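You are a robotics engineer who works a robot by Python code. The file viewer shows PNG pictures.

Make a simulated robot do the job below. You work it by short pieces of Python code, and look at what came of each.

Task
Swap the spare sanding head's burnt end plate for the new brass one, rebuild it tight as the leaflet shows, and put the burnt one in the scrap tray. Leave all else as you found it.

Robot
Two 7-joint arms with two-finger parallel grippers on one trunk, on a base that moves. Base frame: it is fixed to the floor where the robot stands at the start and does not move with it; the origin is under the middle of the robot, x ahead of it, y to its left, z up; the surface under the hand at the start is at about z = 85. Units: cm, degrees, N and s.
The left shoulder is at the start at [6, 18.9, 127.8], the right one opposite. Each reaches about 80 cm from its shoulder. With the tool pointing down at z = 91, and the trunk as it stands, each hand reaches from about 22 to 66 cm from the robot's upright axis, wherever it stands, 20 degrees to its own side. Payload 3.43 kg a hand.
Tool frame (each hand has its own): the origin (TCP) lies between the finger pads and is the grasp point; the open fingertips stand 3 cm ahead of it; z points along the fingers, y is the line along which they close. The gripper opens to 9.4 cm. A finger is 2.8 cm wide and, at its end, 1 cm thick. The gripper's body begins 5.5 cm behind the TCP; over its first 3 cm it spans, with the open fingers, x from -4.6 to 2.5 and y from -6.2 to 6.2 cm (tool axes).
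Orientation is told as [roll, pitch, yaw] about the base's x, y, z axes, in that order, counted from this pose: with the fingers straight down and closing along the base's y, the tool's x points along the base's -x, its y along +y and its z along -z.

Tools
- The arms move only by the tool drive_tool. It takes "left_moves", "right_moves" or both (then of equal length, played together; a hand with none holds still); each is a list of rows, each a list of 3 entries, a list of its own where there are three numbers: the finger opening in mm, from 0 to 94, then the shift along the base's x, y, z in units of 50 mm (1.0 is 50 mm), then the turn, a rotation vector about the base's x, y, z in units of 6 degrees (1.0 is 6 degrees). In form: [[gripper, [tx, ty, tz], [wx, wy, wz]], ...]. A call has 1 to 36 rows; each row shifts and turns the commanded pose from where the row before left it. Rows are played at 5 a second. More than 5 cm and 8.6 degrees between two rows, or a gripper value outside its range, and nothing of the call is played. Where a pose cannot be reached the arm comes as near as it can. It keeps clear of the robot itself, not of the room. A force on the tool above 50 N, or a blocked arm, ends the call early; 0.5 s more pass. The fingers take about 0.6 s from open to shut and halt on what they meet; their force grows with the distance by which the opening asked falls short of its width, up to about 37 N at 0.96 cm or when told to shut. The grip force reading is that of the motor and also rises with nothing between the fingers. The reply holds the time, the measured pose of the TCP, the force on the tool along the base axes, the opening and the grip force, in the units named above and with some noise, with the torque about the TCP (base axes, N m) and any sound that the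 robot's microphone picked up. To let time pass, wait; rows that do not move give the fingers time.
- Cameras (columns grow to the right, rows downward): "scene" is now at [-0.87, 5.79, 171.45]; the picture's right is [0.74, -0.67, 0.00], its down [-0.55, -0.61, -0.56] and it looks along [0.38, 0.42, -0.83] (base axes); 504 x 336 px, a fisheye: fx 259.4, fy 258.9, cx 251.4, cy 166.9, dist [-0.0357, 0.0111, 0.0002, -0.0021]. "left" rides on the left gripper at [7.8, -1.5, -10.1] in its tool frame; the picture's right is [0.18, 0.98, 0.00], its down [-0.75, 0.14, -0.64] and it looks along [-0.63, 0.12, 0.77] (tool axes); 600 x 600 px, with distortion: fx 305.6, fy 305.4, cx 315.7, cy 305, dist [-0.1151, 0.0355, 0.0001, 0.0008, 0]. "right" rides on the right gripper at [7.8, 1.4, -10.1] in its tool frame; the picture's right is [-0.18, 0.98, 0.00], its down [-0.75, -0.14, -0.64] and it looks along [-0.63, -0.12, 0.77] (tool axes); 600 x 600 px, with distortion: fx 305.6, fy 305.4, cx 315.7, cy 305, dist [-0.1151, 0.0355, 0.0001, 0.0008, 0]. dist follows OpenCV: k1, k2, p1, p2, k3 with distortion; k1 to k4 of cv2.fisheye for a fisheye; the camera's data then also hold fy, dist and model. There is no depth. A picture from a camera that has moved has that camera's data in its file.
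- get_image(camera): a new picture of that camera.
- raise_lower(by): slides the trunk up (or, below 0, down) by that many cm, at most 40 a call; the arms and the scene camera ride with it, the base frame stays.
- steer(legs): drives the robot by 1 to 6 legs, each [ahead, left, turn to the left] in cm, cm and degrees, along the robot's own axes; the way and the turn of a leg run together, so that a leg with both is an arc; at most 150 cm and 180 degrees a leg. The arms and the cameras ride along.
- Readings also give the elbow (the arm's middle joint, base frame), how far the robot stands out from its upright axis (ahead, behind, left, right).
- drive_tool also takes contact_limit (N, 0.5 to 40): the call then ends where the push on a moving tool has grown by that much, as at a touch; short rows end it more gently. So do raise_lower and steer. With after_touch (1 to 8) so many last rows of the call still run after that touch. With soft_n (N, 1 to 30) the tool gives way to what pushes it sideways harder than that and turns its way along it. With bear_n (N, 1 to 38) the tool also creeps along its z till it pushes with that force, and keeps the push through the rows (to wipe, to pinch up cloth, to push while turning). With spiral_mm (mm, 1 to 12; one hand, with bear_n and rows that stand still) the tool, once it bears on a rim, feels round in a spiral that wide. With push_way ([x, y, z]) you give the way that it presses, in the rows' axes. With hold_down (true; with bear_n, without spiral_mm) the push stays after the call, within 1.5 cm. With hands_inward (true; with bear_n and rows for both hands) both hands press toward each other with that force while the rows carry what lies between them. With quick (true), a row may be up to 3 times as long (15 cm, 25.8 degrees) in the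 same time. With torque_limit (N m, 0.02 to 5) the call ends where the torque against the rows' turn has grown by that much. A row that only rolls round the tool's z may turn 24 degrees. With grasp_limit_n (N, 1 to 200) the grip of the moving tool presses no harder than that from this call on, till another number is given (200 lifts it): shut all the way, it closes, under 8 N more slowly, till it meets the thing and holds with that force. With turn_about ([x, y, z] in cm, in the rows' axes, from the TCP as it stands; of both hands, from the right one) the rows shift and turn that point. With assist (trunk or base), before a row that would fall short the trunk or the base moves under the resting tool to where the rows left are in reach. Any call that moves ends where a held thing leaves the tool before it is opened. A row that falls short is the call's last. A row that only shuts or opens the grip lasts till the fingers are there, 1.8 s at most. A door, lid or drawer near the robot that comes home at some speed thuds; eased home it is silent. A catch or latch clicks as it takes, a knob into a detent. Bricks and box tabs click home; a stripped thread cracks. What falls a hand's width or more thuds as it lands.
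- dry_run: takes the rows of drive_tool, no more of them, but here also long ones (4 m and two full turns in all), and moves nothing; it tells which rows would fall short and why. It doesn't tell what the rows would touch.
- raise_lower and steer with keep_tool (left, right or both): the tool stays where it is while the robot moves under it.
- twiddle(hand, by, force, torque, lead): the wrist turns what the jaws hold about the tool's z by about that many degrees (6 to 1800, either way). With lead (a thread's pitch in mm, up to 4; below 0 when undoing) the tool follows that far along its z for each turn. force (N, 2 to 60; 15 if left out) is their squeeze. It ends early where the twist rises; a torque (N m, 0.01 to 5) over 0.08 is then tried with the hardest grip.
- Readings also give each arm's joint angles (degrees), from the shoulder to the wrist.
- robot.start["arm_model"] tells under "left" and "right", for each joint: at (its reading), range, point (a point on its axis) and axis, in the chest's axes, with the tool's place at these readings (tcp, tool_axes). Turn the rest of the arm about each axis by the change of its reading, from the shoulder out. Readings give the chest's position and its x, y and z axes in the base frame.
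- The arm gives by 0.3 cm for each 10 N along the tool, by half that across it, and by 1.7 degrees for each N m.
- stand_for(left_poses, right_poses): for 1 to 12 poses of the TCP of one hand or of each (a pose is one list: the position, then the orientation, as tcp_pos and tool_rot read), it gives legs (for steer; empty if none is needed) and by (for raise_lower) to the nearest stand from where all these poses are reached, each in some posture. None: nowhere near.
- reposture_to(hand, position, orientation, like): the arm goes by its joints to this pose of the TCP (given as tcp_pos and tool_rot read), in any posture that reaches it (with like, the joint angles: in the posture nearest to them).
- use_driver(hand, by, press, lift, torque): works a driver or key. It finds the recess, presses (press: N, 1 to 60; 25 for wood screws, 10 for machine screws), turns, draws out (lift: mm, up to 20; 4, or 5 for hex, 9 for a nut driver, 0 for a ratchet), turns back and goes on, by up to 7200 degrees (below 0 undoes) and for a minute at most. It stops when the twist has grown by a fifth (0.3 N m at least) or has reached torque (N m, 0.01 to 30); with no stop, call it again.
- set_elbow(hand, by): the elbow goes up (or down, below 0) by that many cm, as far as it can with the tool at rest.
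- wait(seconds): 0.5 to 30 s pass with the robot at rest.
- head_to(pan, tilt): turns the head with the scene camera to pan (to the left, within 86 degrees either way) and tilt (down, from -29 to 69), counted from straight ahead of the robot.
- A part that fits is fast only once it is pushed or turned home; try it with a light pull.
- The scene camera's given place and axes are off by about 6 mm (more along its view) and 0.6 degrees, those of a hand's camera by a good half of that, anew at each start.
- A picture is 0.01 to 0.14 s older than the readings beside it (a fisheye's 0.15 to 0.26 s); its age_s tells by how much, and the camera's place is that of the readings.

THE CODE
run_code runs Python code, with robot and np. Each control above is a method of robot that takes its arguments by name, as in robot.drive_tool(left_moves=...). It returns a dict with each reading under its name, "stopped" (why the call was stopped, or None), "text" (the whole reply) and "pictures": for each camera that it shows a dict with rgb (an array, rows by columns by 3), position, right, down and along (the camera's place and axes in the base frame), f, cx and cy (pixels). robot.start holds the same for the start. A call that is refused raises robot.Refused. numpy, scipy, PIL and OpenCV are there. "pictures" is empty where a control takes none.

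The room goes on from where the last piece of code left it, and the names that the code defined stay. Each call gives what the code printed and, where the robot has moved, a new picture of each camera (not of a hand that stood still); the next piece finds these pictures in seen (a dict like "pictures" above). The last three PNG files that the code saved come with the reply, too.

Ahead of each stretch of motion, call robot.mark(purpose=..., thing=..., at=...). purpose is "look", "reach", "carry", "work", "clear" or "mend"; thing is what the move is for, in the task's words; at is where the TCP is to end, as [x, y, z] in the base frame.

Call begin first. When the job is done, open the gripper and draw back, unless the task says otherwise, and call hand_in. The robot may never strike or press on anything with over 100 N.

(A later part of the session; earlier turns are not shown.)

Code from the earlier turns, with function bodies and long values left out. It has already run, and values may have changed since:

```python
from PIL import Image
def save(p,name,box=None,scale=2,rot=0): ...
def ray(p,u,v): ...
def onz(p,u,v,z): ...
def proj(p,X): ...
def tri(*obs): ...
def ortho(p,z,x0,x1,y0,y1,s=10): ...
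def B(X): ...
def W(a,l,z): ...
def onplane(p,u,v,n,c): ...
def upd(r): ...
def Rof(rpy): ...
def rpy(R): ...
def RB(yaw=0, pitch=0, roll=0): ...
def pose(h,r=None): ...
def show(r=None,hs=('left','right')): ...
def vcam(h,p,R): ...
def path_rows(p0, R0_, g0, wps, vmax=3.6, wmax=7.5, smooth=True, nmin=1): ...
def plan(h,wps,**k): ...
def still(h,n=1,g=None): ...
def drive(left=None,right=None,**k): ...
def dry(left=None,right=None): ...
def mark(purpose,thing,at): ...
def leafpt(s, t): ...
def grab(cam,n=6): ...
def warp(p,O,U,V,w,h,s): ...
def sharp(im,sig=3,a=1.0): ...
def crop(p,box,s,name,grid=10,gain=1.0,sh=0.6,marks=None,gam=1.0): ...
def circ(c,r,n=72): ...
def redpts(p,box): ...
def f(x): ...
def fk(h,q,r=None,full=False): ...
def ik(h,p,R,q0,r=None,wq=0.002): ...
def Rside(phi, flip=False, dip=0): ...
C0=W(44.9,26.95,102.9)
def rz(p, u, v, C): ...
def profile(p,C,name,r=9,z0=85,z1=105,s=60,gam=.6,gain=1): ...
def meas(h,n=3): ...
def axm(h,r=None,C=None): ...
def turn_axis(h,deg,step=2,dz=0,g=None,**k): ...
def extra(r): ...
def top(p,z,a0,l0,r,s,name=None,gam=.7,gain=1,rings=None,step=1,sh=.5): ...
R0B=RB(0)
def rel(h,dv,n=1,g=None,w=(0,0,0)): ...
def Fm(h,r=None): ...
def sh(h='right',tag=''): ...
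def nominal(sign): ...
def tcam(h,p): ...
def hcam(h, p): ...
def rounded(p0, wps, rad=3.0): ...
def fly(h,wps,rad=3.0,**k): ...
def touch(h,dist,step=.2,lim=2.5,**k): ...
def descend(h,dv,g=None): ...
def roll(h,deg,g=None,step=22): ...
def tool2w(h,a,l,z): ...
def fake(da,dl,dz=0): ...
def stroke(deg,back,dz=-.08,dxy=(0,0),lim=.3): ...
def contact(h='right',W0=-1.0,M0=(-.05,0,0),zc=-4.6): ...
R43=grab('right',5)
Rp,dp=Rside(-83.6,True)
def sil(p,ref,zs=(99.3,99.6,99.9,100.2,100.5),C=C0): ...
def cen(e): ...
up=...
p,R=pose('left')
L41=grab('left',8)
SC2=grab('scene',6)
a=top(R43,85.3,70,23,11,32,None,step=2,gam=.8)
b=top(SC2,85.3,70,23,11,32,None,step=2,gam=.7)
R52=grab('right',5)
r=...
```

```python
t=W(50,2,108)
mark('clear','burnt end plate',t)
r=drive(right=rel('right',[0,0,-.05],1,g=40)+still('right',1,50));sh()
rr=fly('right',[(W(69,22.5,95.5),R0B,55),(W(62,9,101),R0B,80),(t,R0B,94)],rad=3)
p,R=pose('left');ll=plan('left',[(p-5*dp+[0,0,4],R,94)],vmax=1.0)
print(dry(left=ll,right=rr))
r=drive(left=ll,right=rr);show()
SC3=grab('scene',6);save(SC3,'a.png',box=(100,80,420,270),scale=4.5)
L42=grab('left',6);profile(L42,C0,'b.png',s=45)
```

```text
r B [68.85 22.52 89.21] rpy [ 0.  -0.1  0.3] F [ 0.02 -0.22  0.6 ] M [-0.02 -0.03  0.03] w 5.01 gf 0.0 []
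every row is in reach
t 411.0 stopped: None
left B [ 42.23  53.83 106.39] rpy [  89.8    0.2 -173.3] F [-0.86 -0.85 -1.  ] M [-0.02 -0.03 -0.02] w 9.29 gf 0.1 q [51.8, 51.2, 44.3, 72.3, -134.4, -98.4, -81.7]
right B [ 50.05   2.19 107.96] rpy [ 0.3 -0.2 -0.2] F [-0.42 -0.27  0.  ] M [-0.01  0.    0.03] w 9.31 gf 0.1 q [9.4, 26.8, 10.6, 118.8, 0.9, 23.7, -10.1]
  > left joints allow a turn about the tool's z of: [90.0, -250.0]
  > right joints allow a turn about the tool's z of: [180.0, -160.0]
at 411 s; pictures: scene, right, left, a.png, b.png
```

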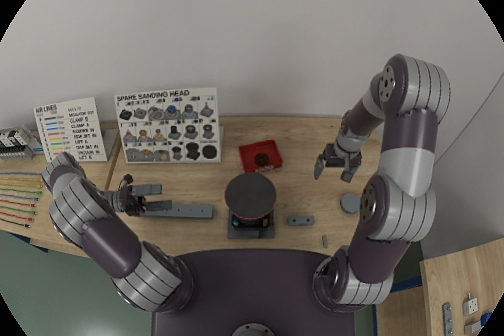

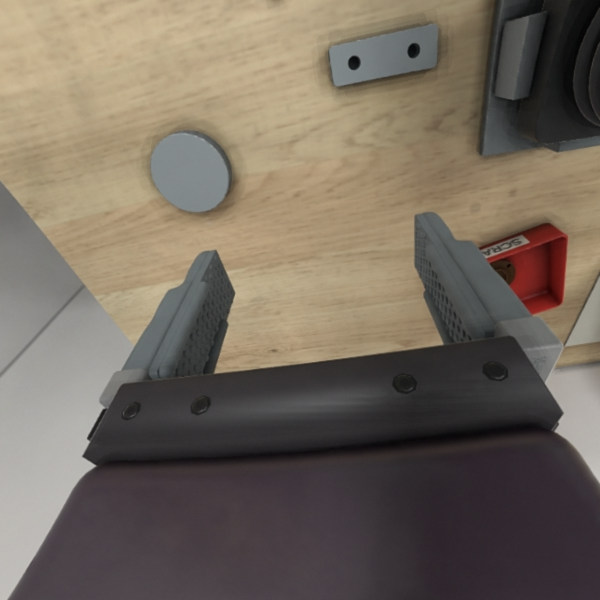

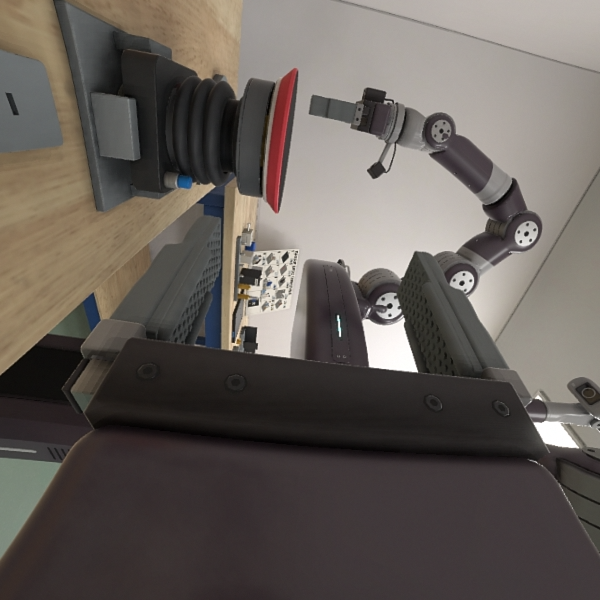

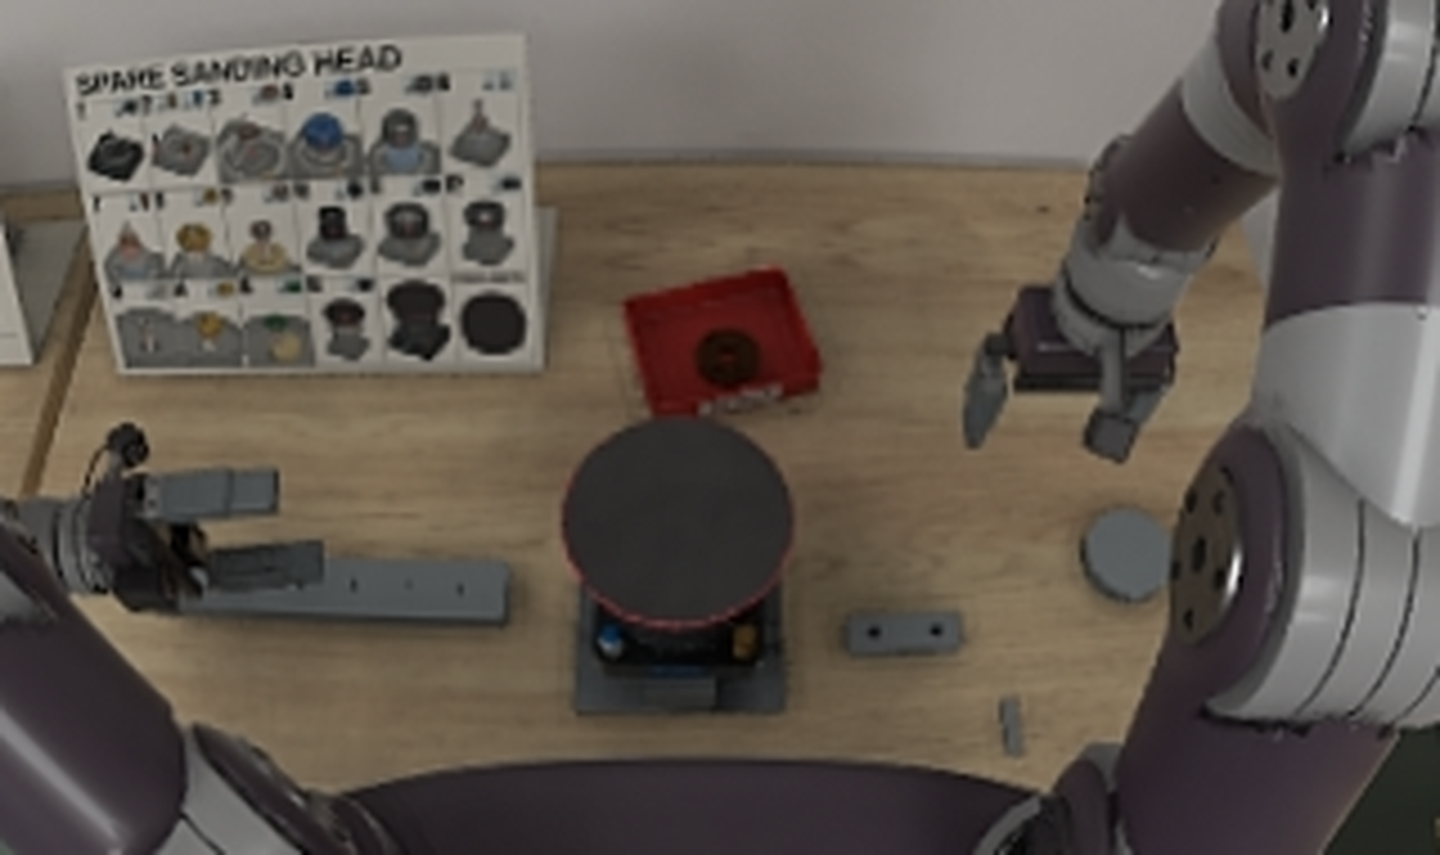

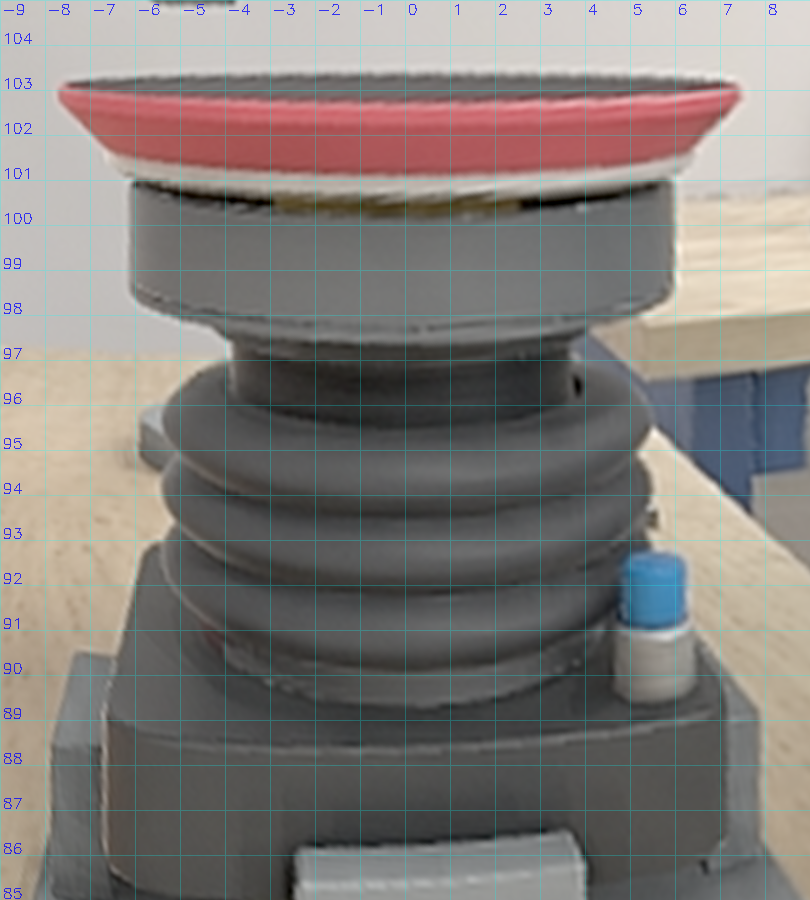

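Request:
hand_in()

```text
Handed in.
```

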